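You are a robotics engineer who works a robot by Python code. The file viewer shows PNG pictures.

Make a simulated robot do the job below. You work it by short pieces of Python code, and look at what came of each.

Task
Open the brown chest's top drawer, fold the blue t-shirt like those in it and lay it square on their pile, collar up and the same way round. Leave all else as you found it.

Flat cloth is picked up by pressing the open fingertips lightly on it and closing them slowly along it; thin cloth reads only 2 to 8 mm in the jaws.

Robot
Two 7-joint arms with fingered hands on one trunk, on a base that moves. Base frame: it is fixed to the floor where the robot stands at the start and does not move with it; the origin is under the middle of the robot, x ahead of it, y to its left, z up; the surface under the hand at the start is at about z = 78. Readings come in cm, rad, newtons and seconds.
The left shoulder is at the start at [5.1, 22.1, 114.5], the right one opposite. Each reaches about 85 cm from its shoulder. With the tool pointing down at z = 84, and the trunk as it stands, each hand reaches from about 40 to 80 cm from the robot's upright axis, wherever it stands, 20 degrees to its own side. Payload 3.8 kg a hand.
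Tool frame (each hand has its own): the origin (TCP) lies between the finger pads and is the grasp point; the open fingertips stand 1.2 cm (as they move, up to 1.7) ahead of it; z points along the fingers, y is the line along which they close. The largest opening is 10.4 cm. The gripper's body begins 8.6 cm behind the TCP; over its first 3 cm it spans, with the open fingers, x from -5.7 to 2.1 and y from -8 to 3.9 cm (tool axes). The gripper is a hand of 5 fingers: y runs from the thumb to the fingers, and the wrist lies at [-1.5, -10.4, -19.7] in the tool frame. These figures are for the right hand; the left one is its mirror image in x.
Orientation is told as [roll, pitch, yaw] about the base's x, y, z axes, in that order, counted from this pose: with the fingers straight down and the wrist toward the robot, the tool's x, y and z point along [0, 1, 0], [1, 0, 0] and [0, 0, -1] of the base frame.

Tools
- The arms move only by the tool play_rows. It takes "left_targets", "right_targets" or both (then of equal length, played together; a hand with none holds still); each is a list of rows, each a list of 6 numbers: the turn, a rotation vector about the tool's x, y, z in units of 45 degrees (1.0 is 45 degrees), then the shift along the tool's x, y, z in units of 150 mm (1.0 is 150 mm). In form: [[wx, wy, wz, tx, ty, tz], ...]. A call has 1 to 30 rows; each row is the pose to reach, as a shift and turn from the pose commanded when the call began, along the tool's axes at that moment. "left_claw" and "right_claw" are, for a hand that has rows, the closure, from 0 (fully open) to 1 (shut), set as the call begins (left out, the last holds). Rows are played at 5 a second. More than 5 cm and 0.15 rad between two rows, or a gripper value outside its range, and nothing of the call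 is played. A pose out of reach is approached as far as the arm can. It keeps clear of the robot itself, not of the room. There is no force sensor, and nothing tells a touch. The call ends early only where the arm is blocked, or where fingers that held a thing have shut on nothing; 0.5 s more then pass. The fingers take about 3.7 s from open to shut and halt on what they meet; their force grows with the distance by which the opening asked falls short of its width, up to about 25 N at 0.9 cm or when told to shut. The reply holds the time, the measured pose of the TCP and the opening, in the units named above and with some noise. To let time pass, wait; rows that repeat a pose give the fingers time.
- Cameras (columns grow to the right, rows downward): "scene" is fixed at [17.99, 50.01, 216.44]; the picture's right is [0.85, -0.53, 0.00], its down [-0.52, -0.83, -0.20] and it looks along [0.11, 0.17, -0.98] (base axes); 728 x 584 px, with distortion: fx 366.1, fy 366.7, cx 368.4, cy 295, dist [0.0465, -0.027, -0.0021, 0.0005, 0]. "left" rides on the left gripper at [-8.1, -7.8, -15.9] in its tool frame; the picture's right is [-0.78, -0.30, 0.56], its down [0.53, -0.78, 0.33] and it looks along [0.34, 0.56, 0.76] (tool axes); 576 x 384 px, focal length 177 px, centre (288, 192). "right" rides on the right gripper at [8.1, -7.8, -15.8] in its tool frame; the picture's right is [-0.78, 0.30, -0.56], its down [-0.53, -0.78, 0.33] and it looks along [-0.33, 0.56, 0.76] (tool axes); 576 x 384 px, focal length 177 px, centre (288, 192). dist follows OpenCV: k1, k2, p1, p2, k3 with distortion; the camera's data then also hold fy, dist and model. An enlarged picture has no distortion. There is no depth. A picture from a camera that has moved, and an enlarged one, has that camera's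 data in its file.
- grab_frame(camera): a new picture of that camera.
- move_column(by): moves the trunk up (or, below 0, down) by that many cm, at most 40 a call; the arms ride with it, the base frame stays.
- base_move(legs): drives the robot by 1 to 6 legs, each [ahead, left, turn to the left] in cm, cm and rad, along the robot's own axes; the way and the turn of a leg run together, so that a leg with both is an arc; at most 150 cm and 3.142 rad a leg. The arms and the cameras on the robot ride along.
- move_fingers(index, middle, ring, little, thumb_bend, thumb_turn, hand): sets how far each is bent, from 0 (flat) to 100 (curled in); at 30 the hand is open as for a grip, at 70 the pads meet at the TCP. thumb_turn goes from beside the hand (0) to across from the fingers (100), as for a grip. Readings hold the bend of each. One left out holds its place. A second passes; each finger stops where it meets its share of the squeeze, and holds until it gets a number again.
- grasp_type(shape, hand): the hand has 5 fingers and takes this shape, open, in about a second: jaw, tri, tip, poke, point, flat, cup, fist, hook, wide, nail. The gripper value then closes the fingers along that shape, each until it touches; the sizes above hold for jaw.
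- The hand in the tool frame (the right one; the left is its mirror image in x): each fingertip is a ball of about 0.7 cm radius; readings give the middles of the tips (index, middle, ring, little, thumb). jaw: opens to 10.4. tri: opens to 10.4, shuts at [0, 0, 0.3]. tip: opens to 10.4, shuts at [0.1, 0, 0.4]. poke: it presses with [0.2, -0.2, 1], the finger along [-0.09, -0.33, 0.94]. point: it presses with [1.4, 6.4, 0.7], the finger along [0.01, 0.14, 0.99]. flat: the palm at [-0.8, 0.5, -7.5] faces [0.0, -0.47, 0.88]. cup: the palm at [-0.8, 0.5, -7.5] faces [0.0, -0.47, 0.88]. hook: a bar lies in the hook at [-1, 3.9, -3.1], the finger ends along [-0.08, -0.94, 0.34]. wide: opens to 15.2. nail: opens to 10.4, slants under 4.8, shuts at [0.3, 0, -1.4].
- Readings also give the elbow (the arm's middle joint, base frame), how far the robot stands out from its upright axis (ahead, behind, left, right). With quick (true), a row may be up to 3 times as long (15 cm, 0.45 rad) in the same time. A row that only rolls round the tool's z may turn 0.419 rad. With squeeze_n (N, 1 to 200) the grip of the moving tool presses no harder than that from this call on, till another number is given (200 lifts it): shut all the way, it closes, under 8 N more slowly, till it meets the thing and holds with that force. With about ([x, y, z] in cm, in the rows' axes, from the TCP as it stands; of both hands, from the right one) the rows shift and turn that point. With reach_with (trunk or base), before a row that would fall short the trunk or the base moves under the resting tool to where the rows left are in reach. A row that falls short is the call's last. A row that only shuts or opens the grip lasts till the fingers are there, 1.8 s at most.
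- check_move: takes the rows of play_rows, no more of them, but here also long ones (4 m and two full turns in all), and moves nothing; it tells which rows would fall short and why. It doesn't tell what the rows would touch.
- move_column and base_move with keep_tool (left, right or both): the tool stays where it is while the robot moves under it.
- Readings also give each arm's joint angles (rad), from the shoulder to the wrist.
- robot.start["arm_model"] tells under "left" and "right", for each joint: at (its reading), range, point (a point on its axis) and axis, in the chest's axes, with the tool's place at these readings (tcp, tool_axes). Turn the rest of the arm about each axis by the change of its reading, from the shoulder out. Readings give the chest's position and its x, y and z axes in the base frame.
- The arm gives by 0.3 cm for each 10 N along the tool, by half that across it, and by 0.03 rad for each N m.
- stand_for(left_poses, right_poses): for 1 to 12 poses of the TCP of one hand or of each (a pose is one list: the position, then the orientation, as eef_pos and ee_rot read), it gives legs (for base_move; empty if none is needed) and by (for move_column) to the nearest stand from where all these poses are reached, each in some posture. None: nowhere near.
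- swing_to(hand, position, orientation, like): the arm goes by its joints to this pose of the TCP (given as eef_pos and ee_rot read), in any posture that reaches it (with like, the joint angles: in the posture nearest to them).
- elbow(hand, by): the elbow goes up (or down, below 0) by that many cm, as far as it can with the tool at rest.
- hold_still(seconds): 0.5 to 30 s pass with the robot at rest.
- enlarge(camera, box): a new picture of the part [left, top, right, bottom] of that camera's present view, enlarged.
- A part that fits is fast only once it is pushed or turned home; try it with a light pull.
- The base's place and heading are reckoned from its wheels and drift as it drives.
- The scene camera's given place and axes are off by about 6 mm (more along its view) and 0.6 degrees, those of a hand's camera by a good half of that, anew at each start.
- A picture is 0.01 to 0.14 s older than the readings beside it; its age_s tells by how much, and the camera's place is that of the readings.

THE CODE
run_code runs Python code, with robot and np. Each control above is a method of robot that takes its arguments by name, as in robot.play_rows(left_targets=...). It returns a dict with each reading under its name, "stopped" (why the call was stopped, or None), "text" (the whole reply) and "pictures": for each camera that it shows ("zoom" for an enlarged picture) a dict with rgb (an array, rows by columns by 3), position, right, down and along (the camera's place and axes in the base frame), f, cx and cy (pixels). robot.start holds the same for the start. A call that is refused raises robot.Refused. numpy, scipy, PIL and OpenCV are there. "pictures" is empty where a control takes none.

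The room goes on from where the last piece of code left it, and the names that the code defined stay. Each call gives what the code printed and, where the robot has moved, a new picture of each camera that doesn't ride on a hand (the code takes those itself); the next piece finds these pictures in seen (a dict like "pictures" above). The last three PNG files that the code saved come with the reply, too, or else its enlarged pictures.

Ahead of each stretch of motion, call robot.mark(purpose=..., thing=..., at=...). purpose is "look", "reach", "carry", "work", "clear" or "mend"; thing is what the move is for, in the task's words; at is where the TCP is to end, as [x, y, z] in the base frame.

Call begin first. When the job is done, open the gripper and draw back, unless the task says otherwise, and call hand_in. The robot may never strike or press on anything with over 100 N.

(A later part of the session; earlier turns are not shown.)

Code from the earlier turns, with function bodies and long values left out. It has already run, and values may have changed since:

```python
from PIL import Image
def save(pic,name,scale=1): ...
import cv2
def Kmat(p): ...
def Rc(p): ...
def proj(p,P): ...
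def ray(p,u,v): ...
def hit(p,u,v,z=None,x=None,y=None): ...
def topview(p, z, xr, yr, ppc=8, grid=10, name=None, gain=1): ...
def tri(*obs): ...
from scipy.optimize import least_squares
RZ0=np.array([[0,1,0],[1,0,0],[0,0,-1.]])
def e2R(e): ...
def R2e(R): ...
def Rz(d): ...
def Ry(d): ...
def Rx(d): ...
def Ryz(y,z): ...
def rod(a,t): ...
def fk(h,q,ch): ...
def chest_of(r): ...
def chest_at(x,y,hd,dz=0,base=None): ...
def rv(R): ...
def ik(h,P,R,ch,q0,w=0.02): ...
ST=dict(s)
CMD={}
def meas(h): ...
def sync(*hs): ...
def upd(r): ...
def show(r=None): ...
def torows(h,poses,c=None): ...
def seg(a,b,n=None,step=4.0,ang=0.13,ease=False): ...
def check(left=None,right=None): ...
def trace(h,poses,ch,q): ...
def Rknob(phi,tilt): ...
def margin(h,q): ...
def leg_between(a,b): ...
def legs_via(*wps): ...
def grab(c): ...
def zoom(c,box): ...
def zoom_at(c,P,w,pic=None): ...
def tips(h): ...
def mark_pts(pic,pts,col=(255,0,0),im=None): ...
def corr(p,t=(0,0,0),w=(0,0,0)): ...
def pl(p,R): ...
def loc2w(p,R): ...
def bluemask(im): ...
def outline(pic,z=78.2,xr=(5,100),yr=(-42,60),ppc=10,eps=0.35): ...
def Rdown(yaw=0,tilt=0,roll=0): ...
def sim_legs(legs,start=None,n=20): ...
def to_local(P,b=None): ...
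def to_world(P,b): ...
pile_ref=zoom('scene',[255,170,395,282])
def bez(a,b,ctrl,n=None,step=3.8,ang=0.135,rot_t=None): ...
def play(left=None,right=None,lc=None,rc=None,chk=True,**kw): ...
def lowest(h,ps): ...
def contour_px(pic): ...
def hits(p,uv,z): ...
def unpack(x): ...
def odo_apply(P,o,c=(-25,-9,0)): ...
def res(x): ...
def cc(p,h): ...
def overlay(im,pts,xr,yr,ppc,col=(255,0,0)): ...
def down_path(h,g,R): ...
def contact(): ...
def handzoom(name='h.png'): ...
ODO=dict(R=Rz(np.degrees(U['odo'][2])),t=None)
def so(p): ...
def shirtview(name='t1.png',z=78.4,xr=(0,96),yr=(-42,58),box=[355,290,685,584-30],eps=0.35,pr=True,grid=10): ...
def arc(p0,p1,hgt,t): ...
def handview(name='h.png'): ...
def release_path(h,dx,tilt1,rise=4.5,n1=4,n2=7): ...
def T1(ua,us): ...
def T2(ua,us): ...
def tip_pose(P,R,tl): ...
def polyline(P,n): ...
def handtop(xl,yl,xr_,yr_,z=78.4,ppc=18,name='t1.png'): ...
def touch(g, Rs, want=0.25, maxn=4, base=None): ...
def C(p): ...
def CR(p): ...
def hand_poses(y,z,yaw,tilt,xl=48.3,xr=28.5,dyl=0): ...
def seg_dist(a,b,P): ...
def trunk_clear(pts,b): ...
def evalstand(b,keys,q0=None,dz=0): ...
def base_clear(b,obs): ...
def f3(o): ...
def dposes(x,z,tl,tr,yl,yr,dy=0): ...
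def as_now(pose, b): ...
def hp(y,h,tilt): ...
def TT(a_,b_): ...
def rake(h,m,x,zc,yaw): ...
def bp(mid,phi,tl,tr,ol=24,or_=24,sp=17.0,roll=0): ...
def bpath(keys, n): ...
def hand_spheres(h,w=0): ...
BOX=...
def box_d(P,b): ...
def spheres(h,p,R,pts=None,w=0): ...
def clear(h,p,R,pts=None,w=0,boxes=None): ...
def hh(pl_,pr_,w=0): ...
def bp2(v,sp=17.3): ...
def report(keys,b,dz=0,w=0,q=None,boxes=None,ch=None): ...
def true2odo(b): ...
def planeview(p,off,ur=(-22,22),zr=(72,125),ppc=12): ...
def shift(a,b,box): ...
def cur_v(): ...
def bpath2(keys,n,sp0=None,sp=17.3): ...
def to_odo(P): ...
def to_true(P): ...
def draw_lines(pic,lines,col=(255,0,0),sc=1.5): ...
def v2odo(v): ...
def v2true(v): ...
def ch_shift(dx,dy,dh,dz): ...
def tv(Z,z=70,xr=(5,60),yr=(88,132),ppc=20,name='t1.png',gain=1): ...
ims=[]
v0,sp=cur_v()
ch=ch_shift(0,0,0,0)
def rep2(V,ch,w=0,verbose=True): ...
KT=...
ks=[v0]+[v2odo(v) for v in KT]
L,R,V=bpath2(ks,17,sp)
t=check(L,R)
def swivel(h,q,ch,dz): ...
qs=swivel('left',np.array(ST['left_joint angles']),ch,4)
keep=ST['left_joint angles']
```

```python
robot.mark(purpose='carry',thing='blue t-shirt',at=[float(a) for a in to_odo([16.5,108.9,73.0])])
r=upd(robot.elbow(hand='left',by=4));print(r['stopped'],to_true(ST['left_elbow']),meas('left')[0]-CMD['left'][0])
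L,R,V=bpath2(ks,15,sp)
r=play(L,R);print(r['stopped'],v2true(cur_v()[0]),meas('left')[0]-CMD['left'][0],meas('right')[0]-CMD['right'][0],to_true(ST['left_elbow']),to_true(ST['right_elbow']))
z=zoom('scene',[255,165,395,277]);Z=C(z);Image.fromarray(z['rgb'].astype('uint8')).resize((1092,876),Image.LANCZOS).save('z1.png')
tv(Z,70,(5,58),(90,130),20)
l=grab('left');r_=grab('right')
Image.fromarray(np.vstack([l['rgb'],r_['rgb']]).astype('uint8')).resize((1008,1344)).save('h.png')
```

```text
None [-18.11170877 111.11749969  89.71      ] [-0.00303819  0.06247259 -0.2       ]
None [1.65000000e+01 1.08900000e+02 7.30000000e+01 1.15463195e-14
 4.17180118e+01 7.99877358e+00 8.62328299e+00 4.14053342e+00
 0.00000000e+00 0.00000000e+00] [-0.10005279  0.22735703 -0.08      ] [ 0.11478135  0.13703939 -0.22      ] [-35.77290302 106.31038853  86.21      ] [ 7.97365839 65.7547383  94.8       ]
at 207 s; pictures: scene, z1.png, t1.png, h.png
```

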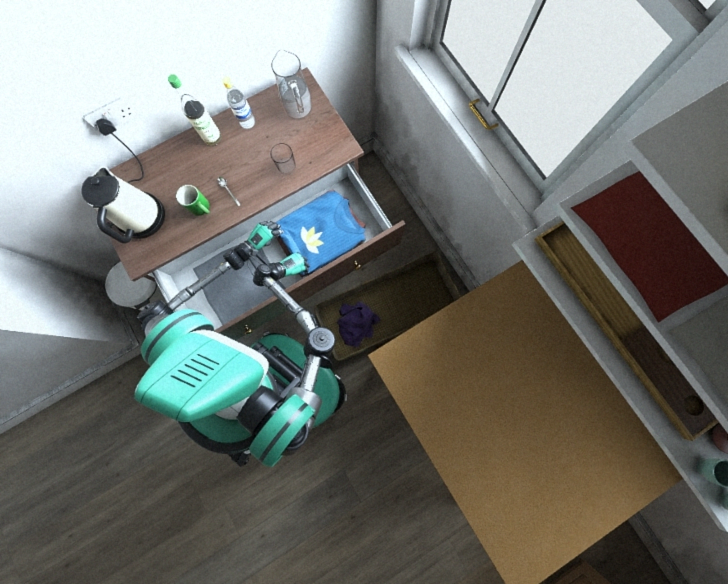

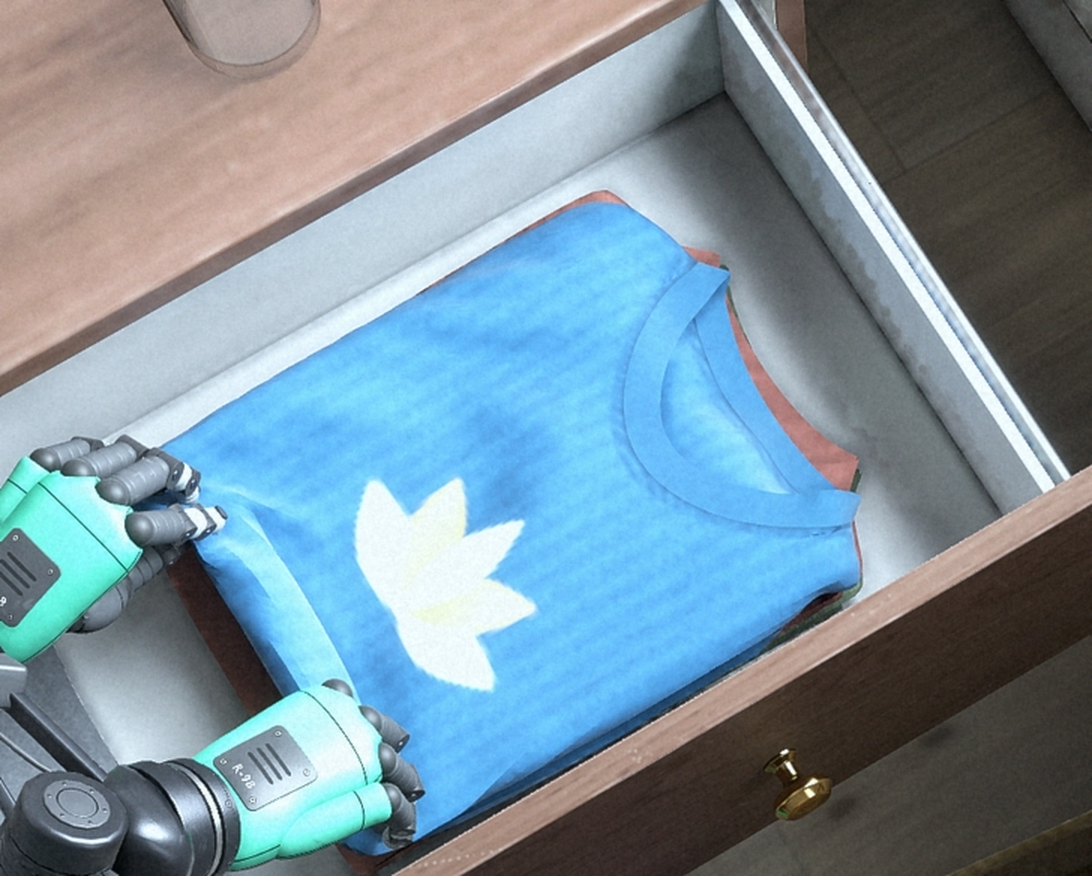

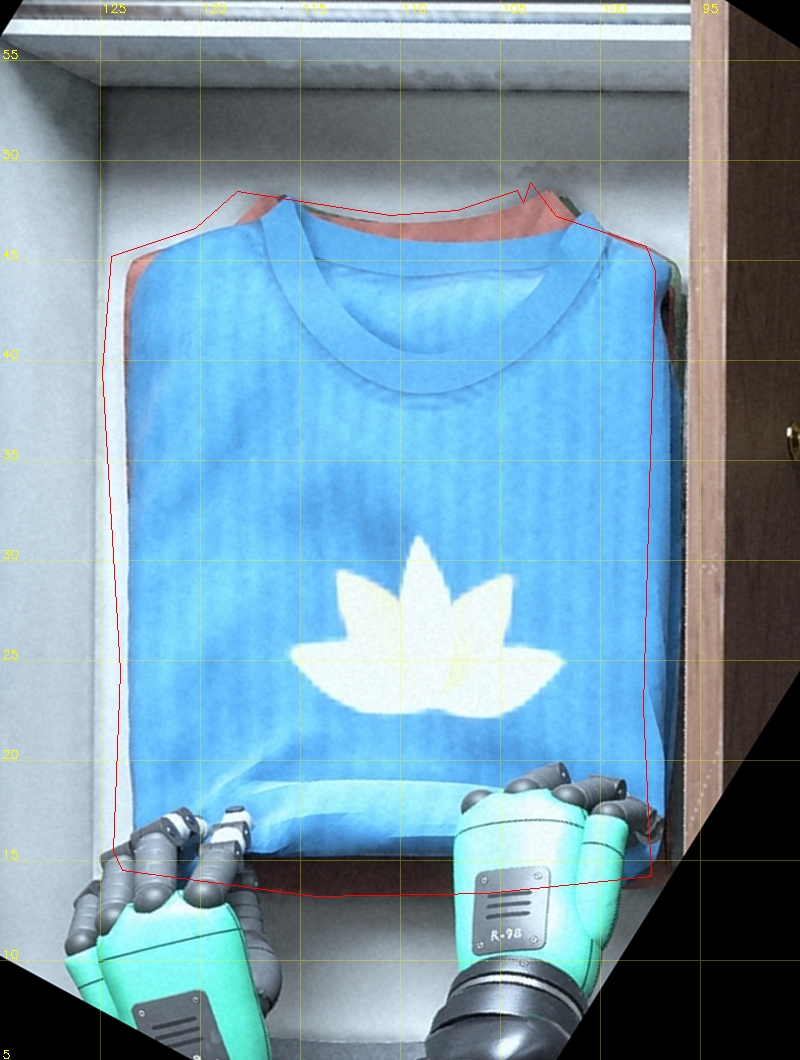

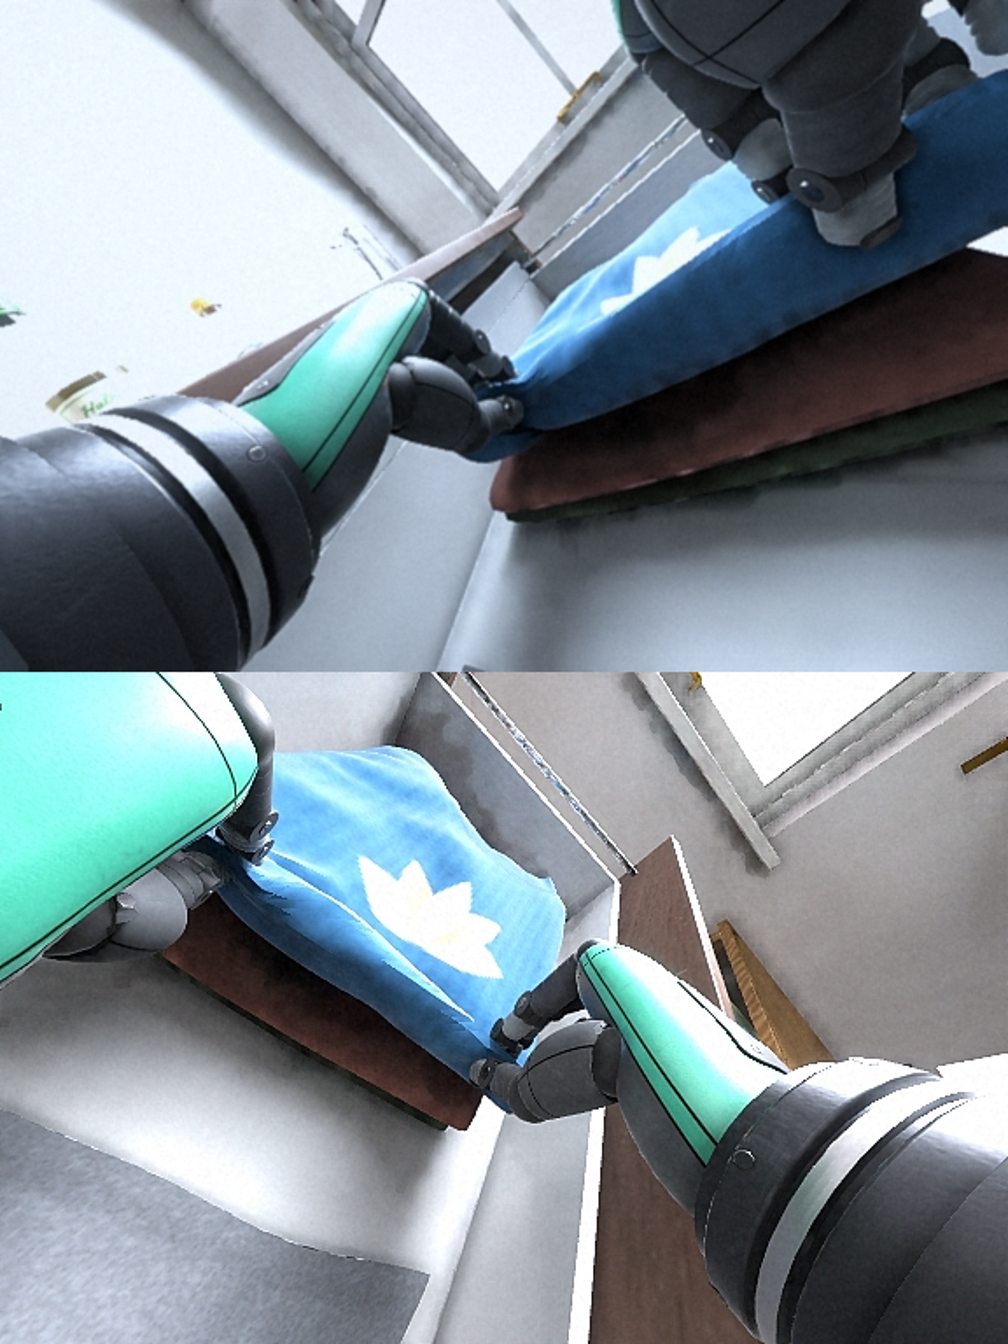

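```python
vA=np.array(V[-1]);vB=v2odo([15.4,109.2,71.4,0,42,10,14,4,4,0])
L,R,V2=bpath2([vA,vB],3,17.3)
rep2([v2true(v) for v in V2],ch,w=4)
robot.mark(purpose='carry',thing='blue t-shirt',at=[float(a) for a in vB[:3]])
r=play(L,R);print(r['stopped'],meas('left')[0]-CMD['left'][0],meas('right')[0]-CMD['right'][0]);print(np.round(to_true(tips('left')),1),np.round(to_true(tips('right')),1))
robot.mark(purpose='clear',thing='blue t-shirt',at=[float(a) for a in vB[:3]])
vC=v2odo([15.0,109.2,71.7,0,42,10,14,4,4,0])
L,R,V3=bpath2([vB,vC],6,17.3)
r=play(L,R,lc=0.62,rc=0.62);print(r['stopped'],ST['left_grip_width'],ST['right_grip_width']);print(np.round(to_true(tips('left')),1),np.round(to_true(tips('right')),1))
z=zoom('scene',[255,205,335,269]);Z=C(z);Image.fromarray(z['rgb'].astype('uint8')).resize((1092,876),Image.LANCZOS).save('z1.png')
l=grab('left');r_=grab('right')
Image.fromarray(np.vstack([l['rgb'],r_['rgb']]).astype('uint8')).resize((1008,1344)).save('h.png')
```

```text
[ 16.1 109.   72.5] | l e0.0 rail 1.8 #7 [ 15.7 121.9  78.5] elb [-36. 106.  86.] | r e0.0 panel 2.9 #12 [13.5 96.7 83.5] elb [ 8. 66. 95.]
[ 15.8 109.1  71.9] | l e0.0 rail 2.0 #7 [ 15.3 122.1  78. ] elb [-36. 106.  86.] | r e0.0 panel 2.9 #12 [13.1 96.7 82.9] elb [ 8. 66. 94.]
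[ 15.4 109.2  71.4] | l e0.0 rail 2.3 #10 [ 10.9 120.6  79.5] elb [-36. 105.  86.] | r e0.0 panel 2.9 #12 [12.6 96.7 82.3] elb [ 7. 66. 94.]
None [-0.06189092  0.17069678 -0.08      ] [ 0.06294322  0.10037914 -0.16      ]
[[ 16.  117.6  70.9]
 [ 15.7 119.6  71. ]
 [ 14.8 120.7  71.3]
 [ 13.7 121.9  72.4]
 [ 14.6 118.   69.9]] [[ 16.1 101.2  71.1]
 [ 16.  100.   71.1]
 [ 15.7  97.9  71.4]
 [ 15.8  96.3  72.8]
 [ 14.3 101.2  70.9]]
None 3.93 4.02
[[ 17.4 117.8  72.7]
 [ 17.  119.5  72.9]
 [ 16.3 121.   73.3]
 [ 15.3 122.2  74.4]
 [ 13.1 117.8  69.2]] [[ 17.8 101.5  71.8]
 [ 17.9  99.8  71.7]
 [ 18.   98.1  72.2]
 [ 18.1  96.7  73.4]
 [ 12.4 100.5  70.9]]
at 210 s; pictures: scene, z1.png, h.png
```

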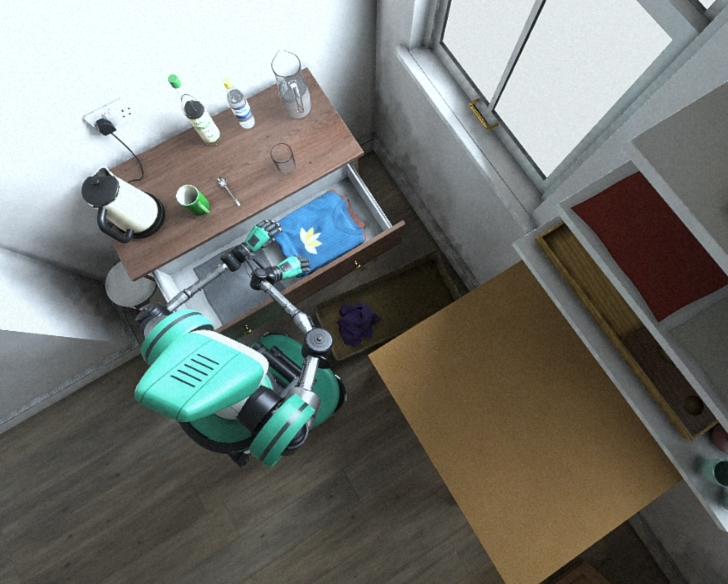

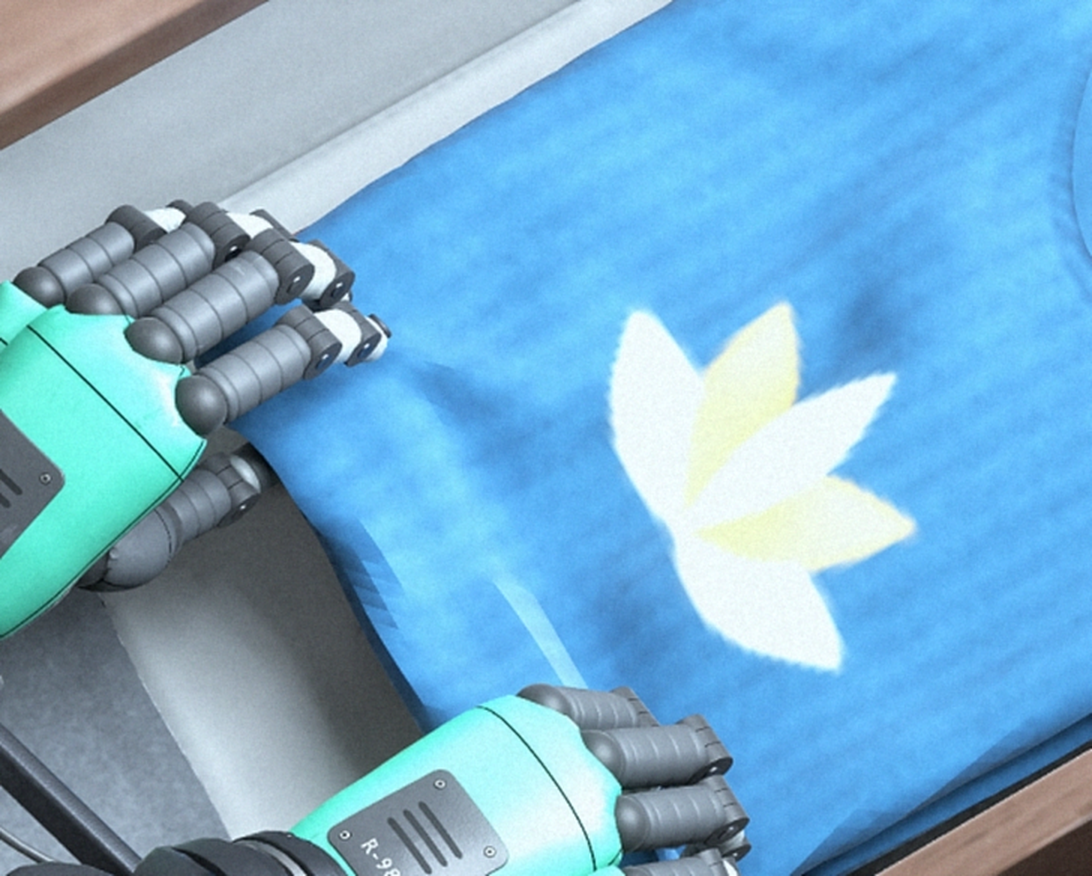

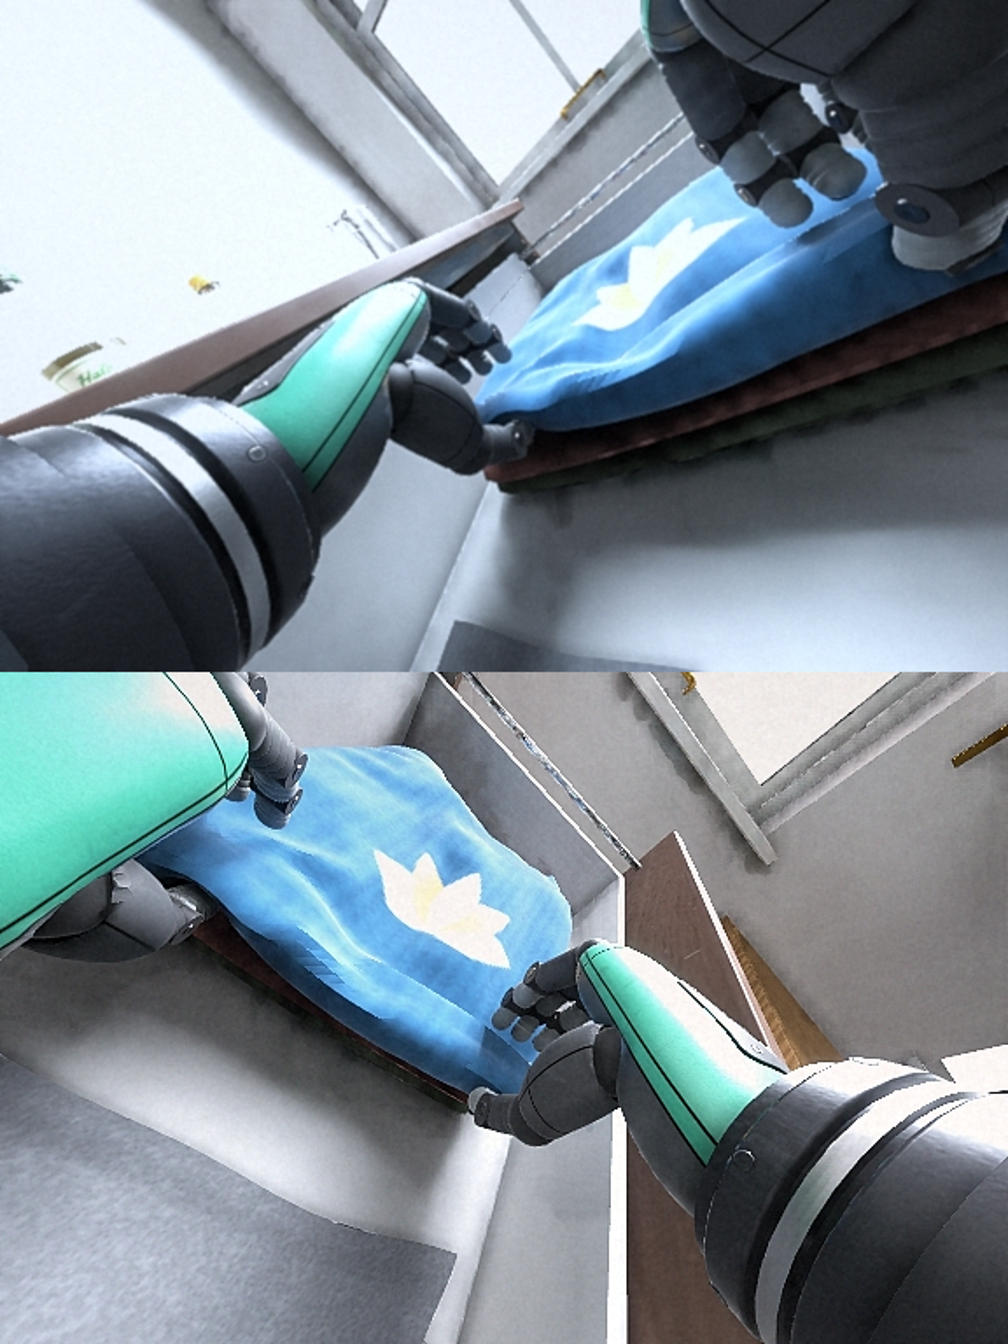

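```python
z=zoom('scene',[255,165,395,277]);Z=C(z);tv(Z,69.5,(5,58),(90,130),20,gain=0.85)
zl=zoom('left',[250,80,576,297]);ZL=cc(zl,'left');Image.fromarray(np.clip(zl['rgb'].astype(float)*1.3,0,255).astype('uint8')).resize((1152,768),Image.LANCZOS).save('zl.png')
zr=zoom('right',[60,30,380,270]);ZR=cc(zr,'right');print(zr['rgb'].shape);Image.fromarray(zr['rgb'].astype('uint8')).resize((zr['rgb'].shape[1]*2,zr['rgb'].shape[0]*2),Image.LANCZOS).save('zr.png')
print(to_true(ZL['position']),to_true(ZR['position']))
```

```text
(384, 576, 3)
[  0.46456271 105.35215194  77.18179146] [  4.16896652 107.82700012  85.87213915]
at 210 s; pictures: t1.png, zl.png, zr.png
```

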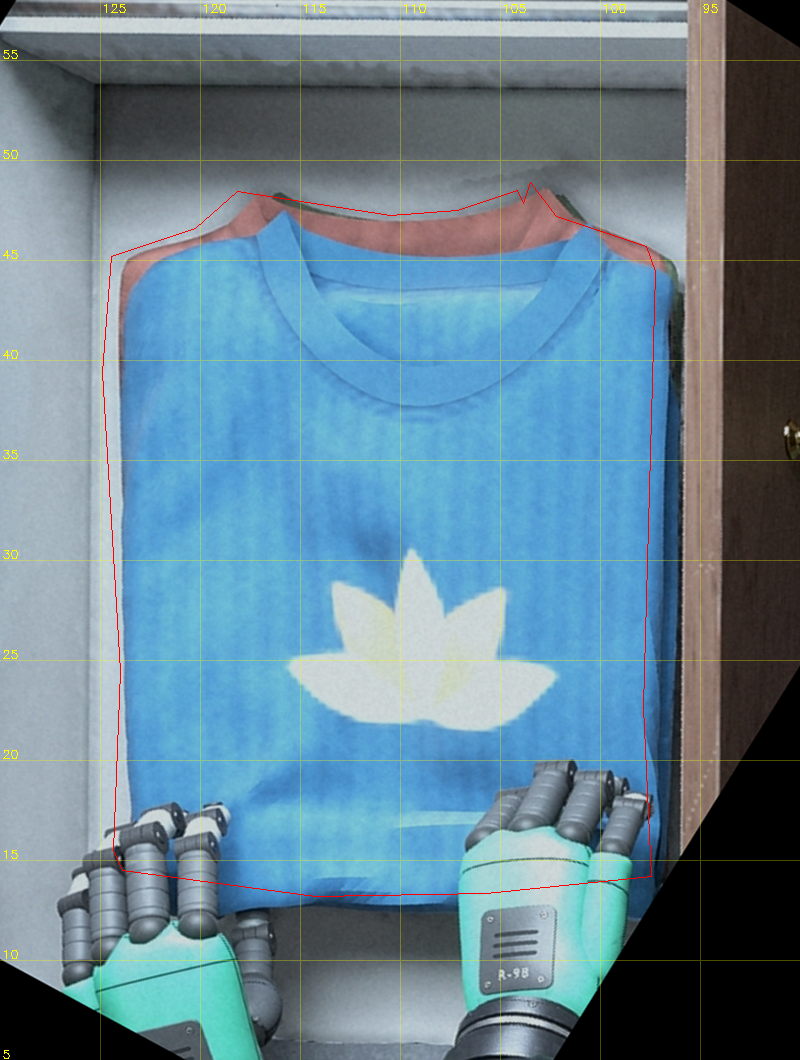

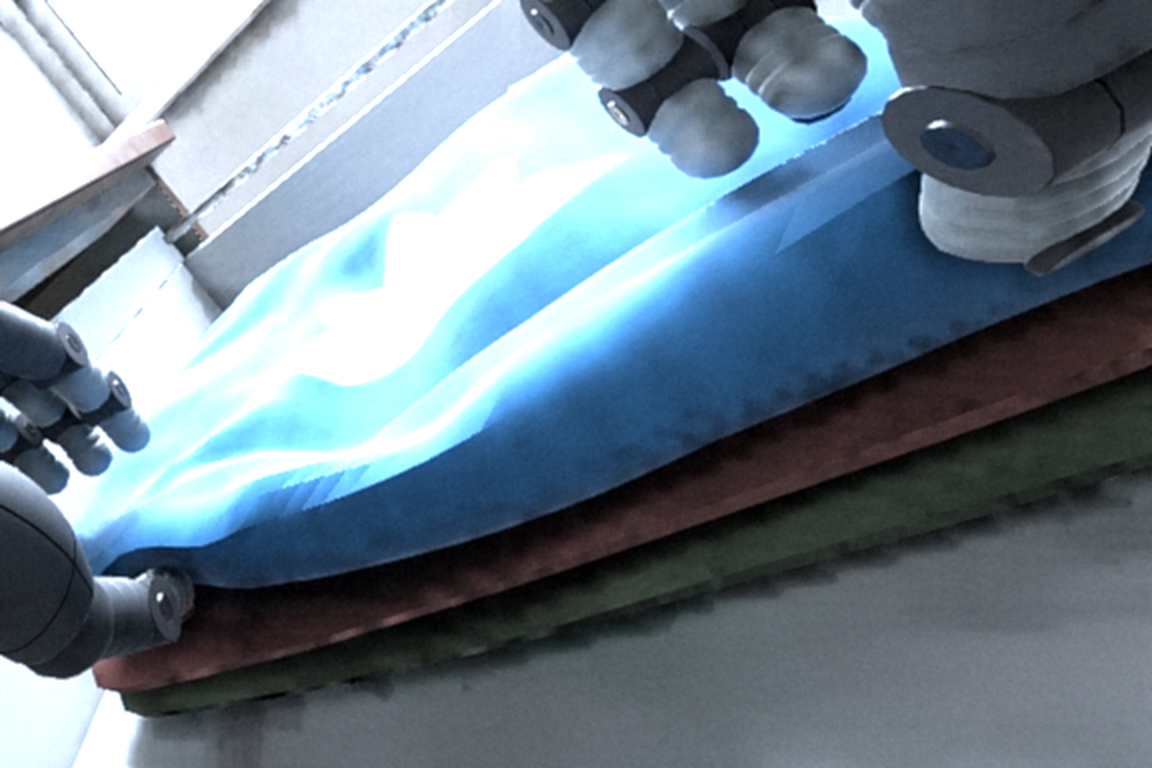

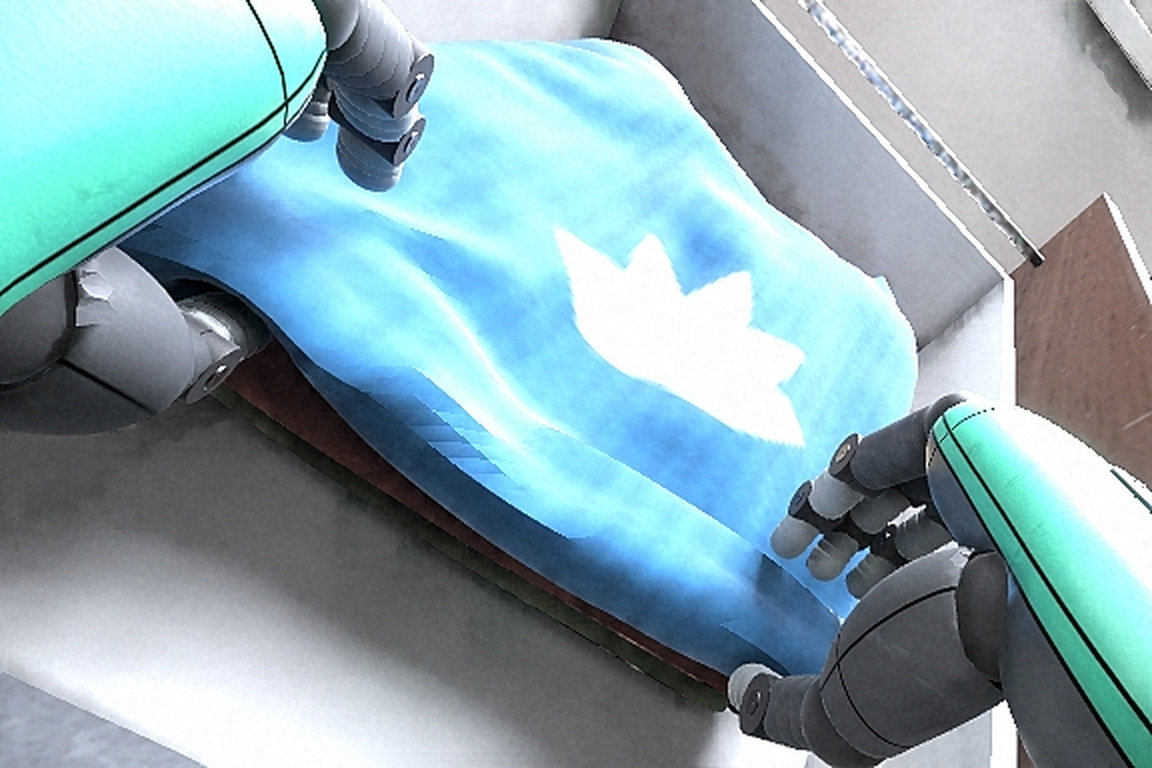

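```python
def hitx(p,u,v,x):
    d=ray(p,u,v);o=np.asarray(p['position'],float);d=ODO['R']@d;o=to_true(o);return o+d*(x-o[0])/d[0]
for nm,(u,v),xs in (('ridge',(700,207),(15,16.5,18)),('ridge2',(860,125),(15,16.5,18)),('ridge3',(450,372),(15,16.5,18)),('front top',(640,310),(12.7,13.5)),('blue bottom',(720,440),(12.7,13.5,14.5)),('pink bottom',(740,520),(13.3,14)),('green bottom',(760,575),(13.3,14)),('far sil',(470,120),(30,38,45)),('far sil L',(260,275),(30,38,45))):
    print(nm,[np.round(hitx(ZL,u/2,v/2,x),1) for x in xs])
def T(p):
    q=dict(p);q['position']=to_true(p['position'])
    for k in('right','down','along'): q[k]=ODO['R']@np.asarray(p[k])
    return q
# emblem points: scene (topview coords at z=69.5) and right camera
for nm,(tu,tv_),(ru,rv_) in (('top',(412,549),(750,272)),('L',(290,664),(557,229)),('R',(556,677),(804,445)),('L2',(333,582),(653,234)),('R2',(505,587),(805,358))):
    Pw=np.array([58-tv_/20,130-tu/20,69.5]);o1=np.array(Z['position']);d1=Pw-o1;d1/=np.linalg.norm(d1)
    q=T(ZR);o2=q['position'];d2=ray(q,ru/2,rv_/2);d2=d2/np.linalg.norm(d2)
    s=np.linalg.lstsq(np.c_[d1,-d2],o2-o1,rcond=None)[0];print(nm,np.round(o1+d1*s[0],1),np.round(o2+d2*s[1],1))
```

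```text
ridge [array([ 15. , 102.9,  70.8]), array([ 16.5, 102.7,  70.1]), array([ 18. , 102.4,  69.5])]
ridge2 [array([ 15. , 100.7,  70.7]), array([ 16.5, 100.2,  70. ]), array([18. , 99.7, 69.3])]
ridge3 [array([ 15. , 108.1,  70.2]), array([ 16.5, 108.4,  69.5]), array([ 18. , 108.7,  68.8])]
front top [array([ 12.7, 104.7,  70.7]), array([ 13.5, 104.6,  70.2])]
blue bottom [array([ 12.7, 104.8,  67.7]), array([ 13.5, 104.8,  67. ]), array([ 14.5, 104.7,  66.2])]
pink bottom [array([ 13.3, 105.3,  65.3]), array([ 14. , 105.3,  64.6])]
green bottom [array([ 13.3, 105.5,  63.8]), array([ 14. , 105.5,  63.1])]
far sil [array([ 30. , 104.6,  72.1]), array([ 38. , 104.4,  70.8]), array([ 45. , 104.3,  69.6])]
far sil L [array([ 30. , 115. ,  72.3]), array([ 38. , 117.6,  70.9]), array([ 45. , 119.9,  69.8])]
top [ 30.3 108.4  71.9] [ 30.3 108.3  71.9]
L [ 24.7 115.   70.7] [ 24.7 114.9  70.7]
R [ 24.1 101.8  70.6] [ 24.2 101.9  70.7]
L2 [ 28.8 112.7  70.9] [ 28.8 112.6  70.9]
R2 [ 28.5 104.   71.5] [ 28.5 103.9  71.5]
at 210 s; pictures: none, as the robot has not moved
```

```python
vP=v2odo([35.5,107.8,89.3,0,46,26,14,12,0,0]);pR,RR=bp2(vP)[1];pR=np.array([35.17,98.,89.41])
cur=grab('right');p1,R1=meas('right')
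old=dict(cur);old['position']=pR+RR@R1.T@(np.array(cur['position'])-p1)
for k in('right','down','along'): old[k]=RR@R1.T@np.array(cur[k])
old['rgb']=cv2.resize(ims[1],(576,384),interpolation=cv2.INTER_AREA)
oldc=T(cc(old,'right'))
PR=C(pile_ref) if isinstance(pile_ref,dict) else None
rows=[]
a=topview(PR,68.5,(18,36),(100,122),ppc=22,grid=2)
row=[a]+[np.clip(topview(oldc,zz,(18,36),(100,122),ppc=22,grid=2,gain=1.5),0,255) for zz in (67.5,68.5,69.5)]
Image.fromarray(np.vstack([np.hstack(row[:2]),np.hstack(row[2:])])).save('t1.png')
Image.fromarray(pile_ref['rgb'].astype('uint8')).save('p.png')
```

```text
at 210 s; pictures: t1.png, p.png
```

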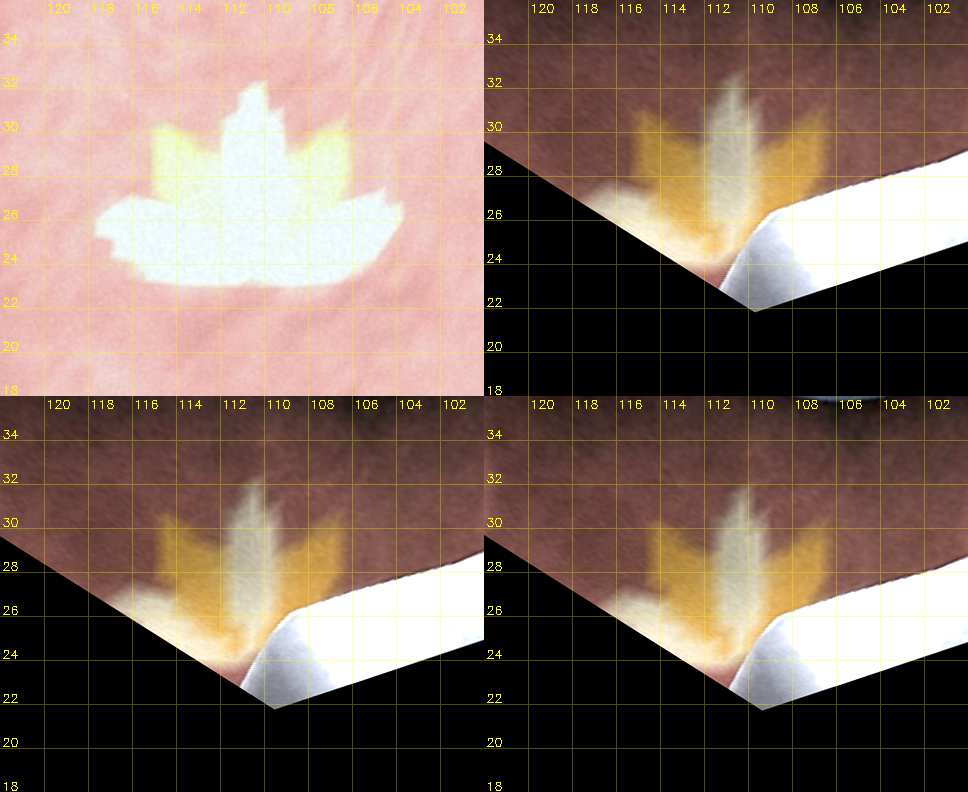

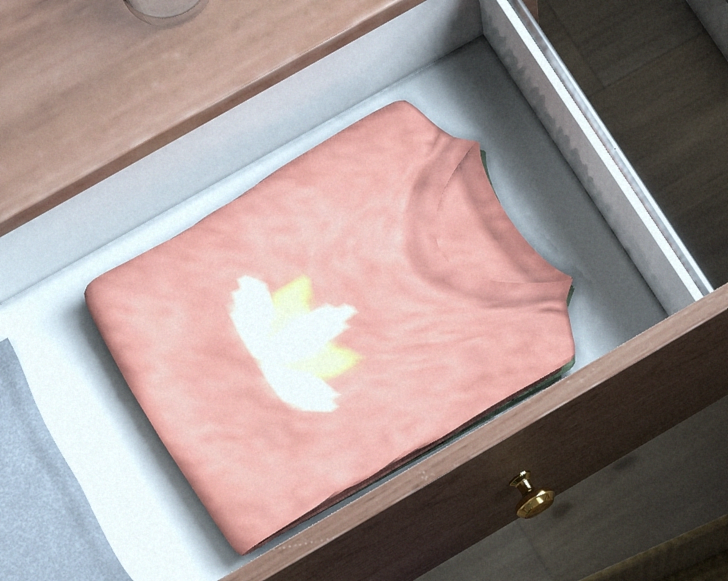

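```python
from scipy.interpolate import PchipInterpolator
def hpath(h,keys,ts,n):
    # keys: true x,y,z,tilt,yaw,roll at times ts
    K=PchipInterpolator(ts,np.array(keys,float))(np.linspace(0,ts[-1],n+1)[1:])
    return [(to_odo(k[:3]),Rz(k[4]-0.347)@Rx(k[5])@Ry(-k[3])@RZ0) for k in K]
pl_=to_true(CMD['left'][0]);pr_=to_true(CMD['right'][0]);print(pl_,pr_)
ts=[0,3,6,9,13,17]
KL=[[*pl_,42,14,4],[12.2,117.2,72.0,42,14,5],[10.8,115.2,75.5,41,14,6],[10.5,114.3,81.5,40,14,6],[9.5,114,91,36,14,3],[6,113.5,101,30,14,0]]
KR=[[*pr_,10,4,0],[13.8,100.6,74.3,10,4,0],[13,100.5,80,10,5,0],[12.8,99.5,87.5,11,7,0],[11.5,94,96,14,12,0],[8,85,101,20,16,0]]
L=hpath('left',KL,ts,17);R=hpath('right',KR,ts,17)
print(check(L,R).split('\n')[0])
ch=ch_shift(0,0,0,0);q={h:np.array(ST[h+'_joint angles']) for h in('left','right')}
for i,(a,b) in enumerate(zip(L,R)):
    w=min(10.4,4+0.56*(i+1));s='%d hh %.1f'%(i,hh(a,b,w))
    for h,pp in(('left',a),('right',b)):
        pp=(to_true(pp[0]),ODO['R']@pp[1]);q[h],e,an=ik(h,*pp,ch,q[h]);pts=fk(h,q[h],ch)[2];S,rr=spheres(h,*pp,pts,w)
        D={k:box_d(S,bb)-rr for k,bb in BOX.items()};k=min(D,key=lambda k:D[k].min());j=D[k].argmin()
        s+=' | %s e%.1f %s %.1f #%d thumb %s elb %s'%(h[0],e+20*an,k,D[k][j],j,np.round(S[13][[0,2]],1),np.round(pts[3],0))
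    print(s)
```

```text
[ 15.   117.85  71.43] [ 15.   100.55  71.97]
every row is in reach
0 hh 5.0 | l e0.0 rail 2.0 #7 thumb [11.5 69. ] elb [-38. 105.  86.] | r e0.0 panel 3.0 #12 thumb [11.2 71.5] elb [ 7. 66. 94.]
1 hh 5.4 | l e0.0 rail 2.0 #7 thumb [10.4 69. ] elb [-39. 105.  87.] | r e0.0 panel 3.0 #12 thumb [10.5 72.3] elb [ 7. 66. 94.]
2 hh 5.8 | l e0.0 rail 2.1 #7 thumb [ 9.4 69.1] elb [-39. 104.  87.] | r e0.0 panel 3.2 #12 thumb [ 9.9 73.3] elb [ 7. 66. 95.]
3 hh 6.2 | l e0.0 rail 2.4 #7 thumb [ 8.6 69.6] elb [-40. 104.  87.] | r e0.0 panel 3.4 #10 thumb [ 9.3 74.7] elb [ 8. 66. 95.]
4 hh 6.4 | l e0.0 top 2.5 #7 thumb [ 7.9 70.8] elb [-41. 104.  88.] | r e0.0 panel 3.5 #7 thumb [ 8.7 76.7] elb [ 8. 66. 96.]
5 hh 6.5 | l e0.0 top 2.3 #7 thumb [ 7.3 72.1] elb [-42. 105.  89.] | r e0.0 panel 3.7 #7 thumb [ 8.3 78.9] elb [ 9. 66. 97.]
6 hh 6.6 | l e0.0 top 2.6 #7 thumb [ 7.  73.7] elb [-42. 105.  89.] | r e0.0 panel 4.1 #3 thumb [ 7.9 81.2] elb [ 9. 66. 97.]
7 hh 6.6 | l e0.0 top 3.0 #7 thumb [ 6.7 75.6] elb [-42. 106.  91.] | r e0.0 panel 5.0 #3 thumb [ 7.6 83.7] elb [10. 66. 98.]
8 hh 6.6 | l e0.0 top 3.2 #3 thumb [ 6.3 77.6] elb [-42. 107.  92.] | r e0.0 panel 6.6 #3 thumb [ 7.3 86.1] elb [10. 66. 99.]
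9 hh 6.6 | l e0.0 top 4.1 #3 thumb [ 5.9 79.7] elb [-43. 108.  94.] | r e0.0 panel 7.1 #13 thumb [ 6.9 88.3] elb [ 11.  65. 100.]
10 hh 6.7 | l e0.0 top 5.7 #3 thumb [ 5.4 82. ] elb [-43. 109.  95.] | r e0.0 panel 7.7 #13 thumb [ 6.3 90.5] elb [ 13.  64. 103.]
11 hh 7.2 | l e0.0 top 7.5 #2 thumb [ 5.  84.5] elb [-43. 110.  97.] | r e0.0 panel 8.7 #13 thumb [ 5.9 92.5] elb [ 14.  63. 106.]
12 hh 6.1 | l e0.0 top 9.1 #13 thumb [ 4.6 87. ] elb [-43. 111.  98.] | r e0.0 panel 9.9 #13 thumb [ 5.5 94.2] elb [ 15.  62. 109.]
13 hh 4.9 | l e0.0 top 9.9 #13 thumb [ 4.  89.6] elb [-43. 111.  99.] | r e0.0 panel 11.3 #13 thumb [ 5.  95.6] elb [ 15.  60. 111.]
14 hh 4.3 | l e0.1 top 11.3 #13 thumb [ 3.1 92.2] elb [-43. 111. 100.] | r e0.0 panel 12.5 #13 thumb [ 4.2 96.8] elb [ 16.  59. 113.]
15 hh 4.9 | l e0.4 top 12.3 #29 thumb [ 2.  94.8] elb [-43. 111. 100.] | r e0.0 panel 13.9 #13 thumb [ 3.3 97.8] elb [ 16.  57. 116.]
16 hh 6.7 | l e0.3 top 12.3 #29 thumb [ 0.8 97.5] elb [-43. 112. 100.] | r e0.0 panel 15.5 #13 thumb [ 2.3 98.5] elb [ 15.  55. 118.]
at 210 s; pictures: scene
```

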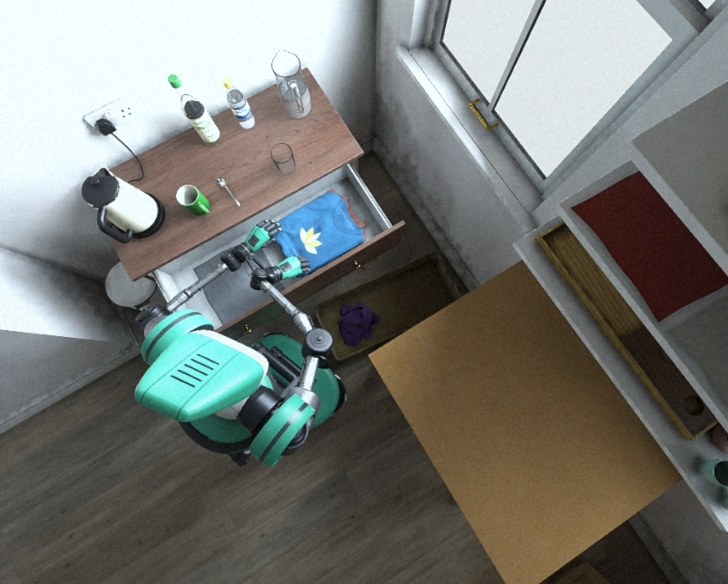

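```python
sc=C(grab('scene'));print('kettle handle',[np.round(hit(sc,122,240,zz),1) for zz in (88,95,102)],[np.round(hit(sc,103,228,zz),1) for zz in (100,108)])
ts=[0,3,6,9,12,15]
KL=[[*pl_,42,14,4],[12.2,117.2,72.0,42,14,5],[10.8,115.2,75.5,41,14,6],[10.5,114.2,82,40,14,6],[10.3,113.6,90.5,37,14,3],[10,113,98,33,14,0]]
KR=[[*pr_,10,4,0],[13.8,100.6,74.3,10,4,0],[13,100.5,80,10,5,0],[12.8,99.3,88,11,7,0],[11.8,94,95,14,11,0],[10,87,99,18,15,0]]
L=hpath('left',KL,ts,15);R=hpath('right',KR,ts,15)
print(min(hh(a,b,10.4) for a,b in zip(L,R)))
robot.mark(purpose='clear',thing='blue t-shirt',at=[float(a) for a in (L[-1][0]+R[-1][0])/2])
r=play(L,R,lc=0.0,rc=0.0);print(r['stopped'],meas('left')[0]-CMD['left'][0],meas('right')[0]-CMD['right'][0],to_true(ST['left_elbow']),ST['left_grip_width'],ST['right_grip_width'])
z=zoom('scene',[255,165,395,277]);Z=C(z);Image.fromarray(z['rgb'].astype('uint8')).resize((1092,876),Image.LANCZOS).save('z1.png')
tv(Z,69.5,(5,58),(90,130),20,gain=0.9)
l=grab('left');r_=grab('right')
Image.fromarray(np.vstack([l['rgb'],r_['rgb']]).astype('uint8')).resize((1008,1344)).save('h.png')
```

```text
kettle handle [array([-34.2, 137.6,  88. ]), array([-31.4, 132.8,  95. ]), array([-28.5, 128.1, 102. ])] [array([-32.9, 136.5, 100. ]), array([-29.4, 130.6, 108. ])]
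3.889709865730186
None [ 0.02739985  0.17788493 -0.14      ] [ 0.04495405  0.01740756 -0.28      ] [-41.1945561  113.16766043 101.5       ] 10.29 9.93
at 214 s; pictures: scene, z1.png, t1.png, h.png
```

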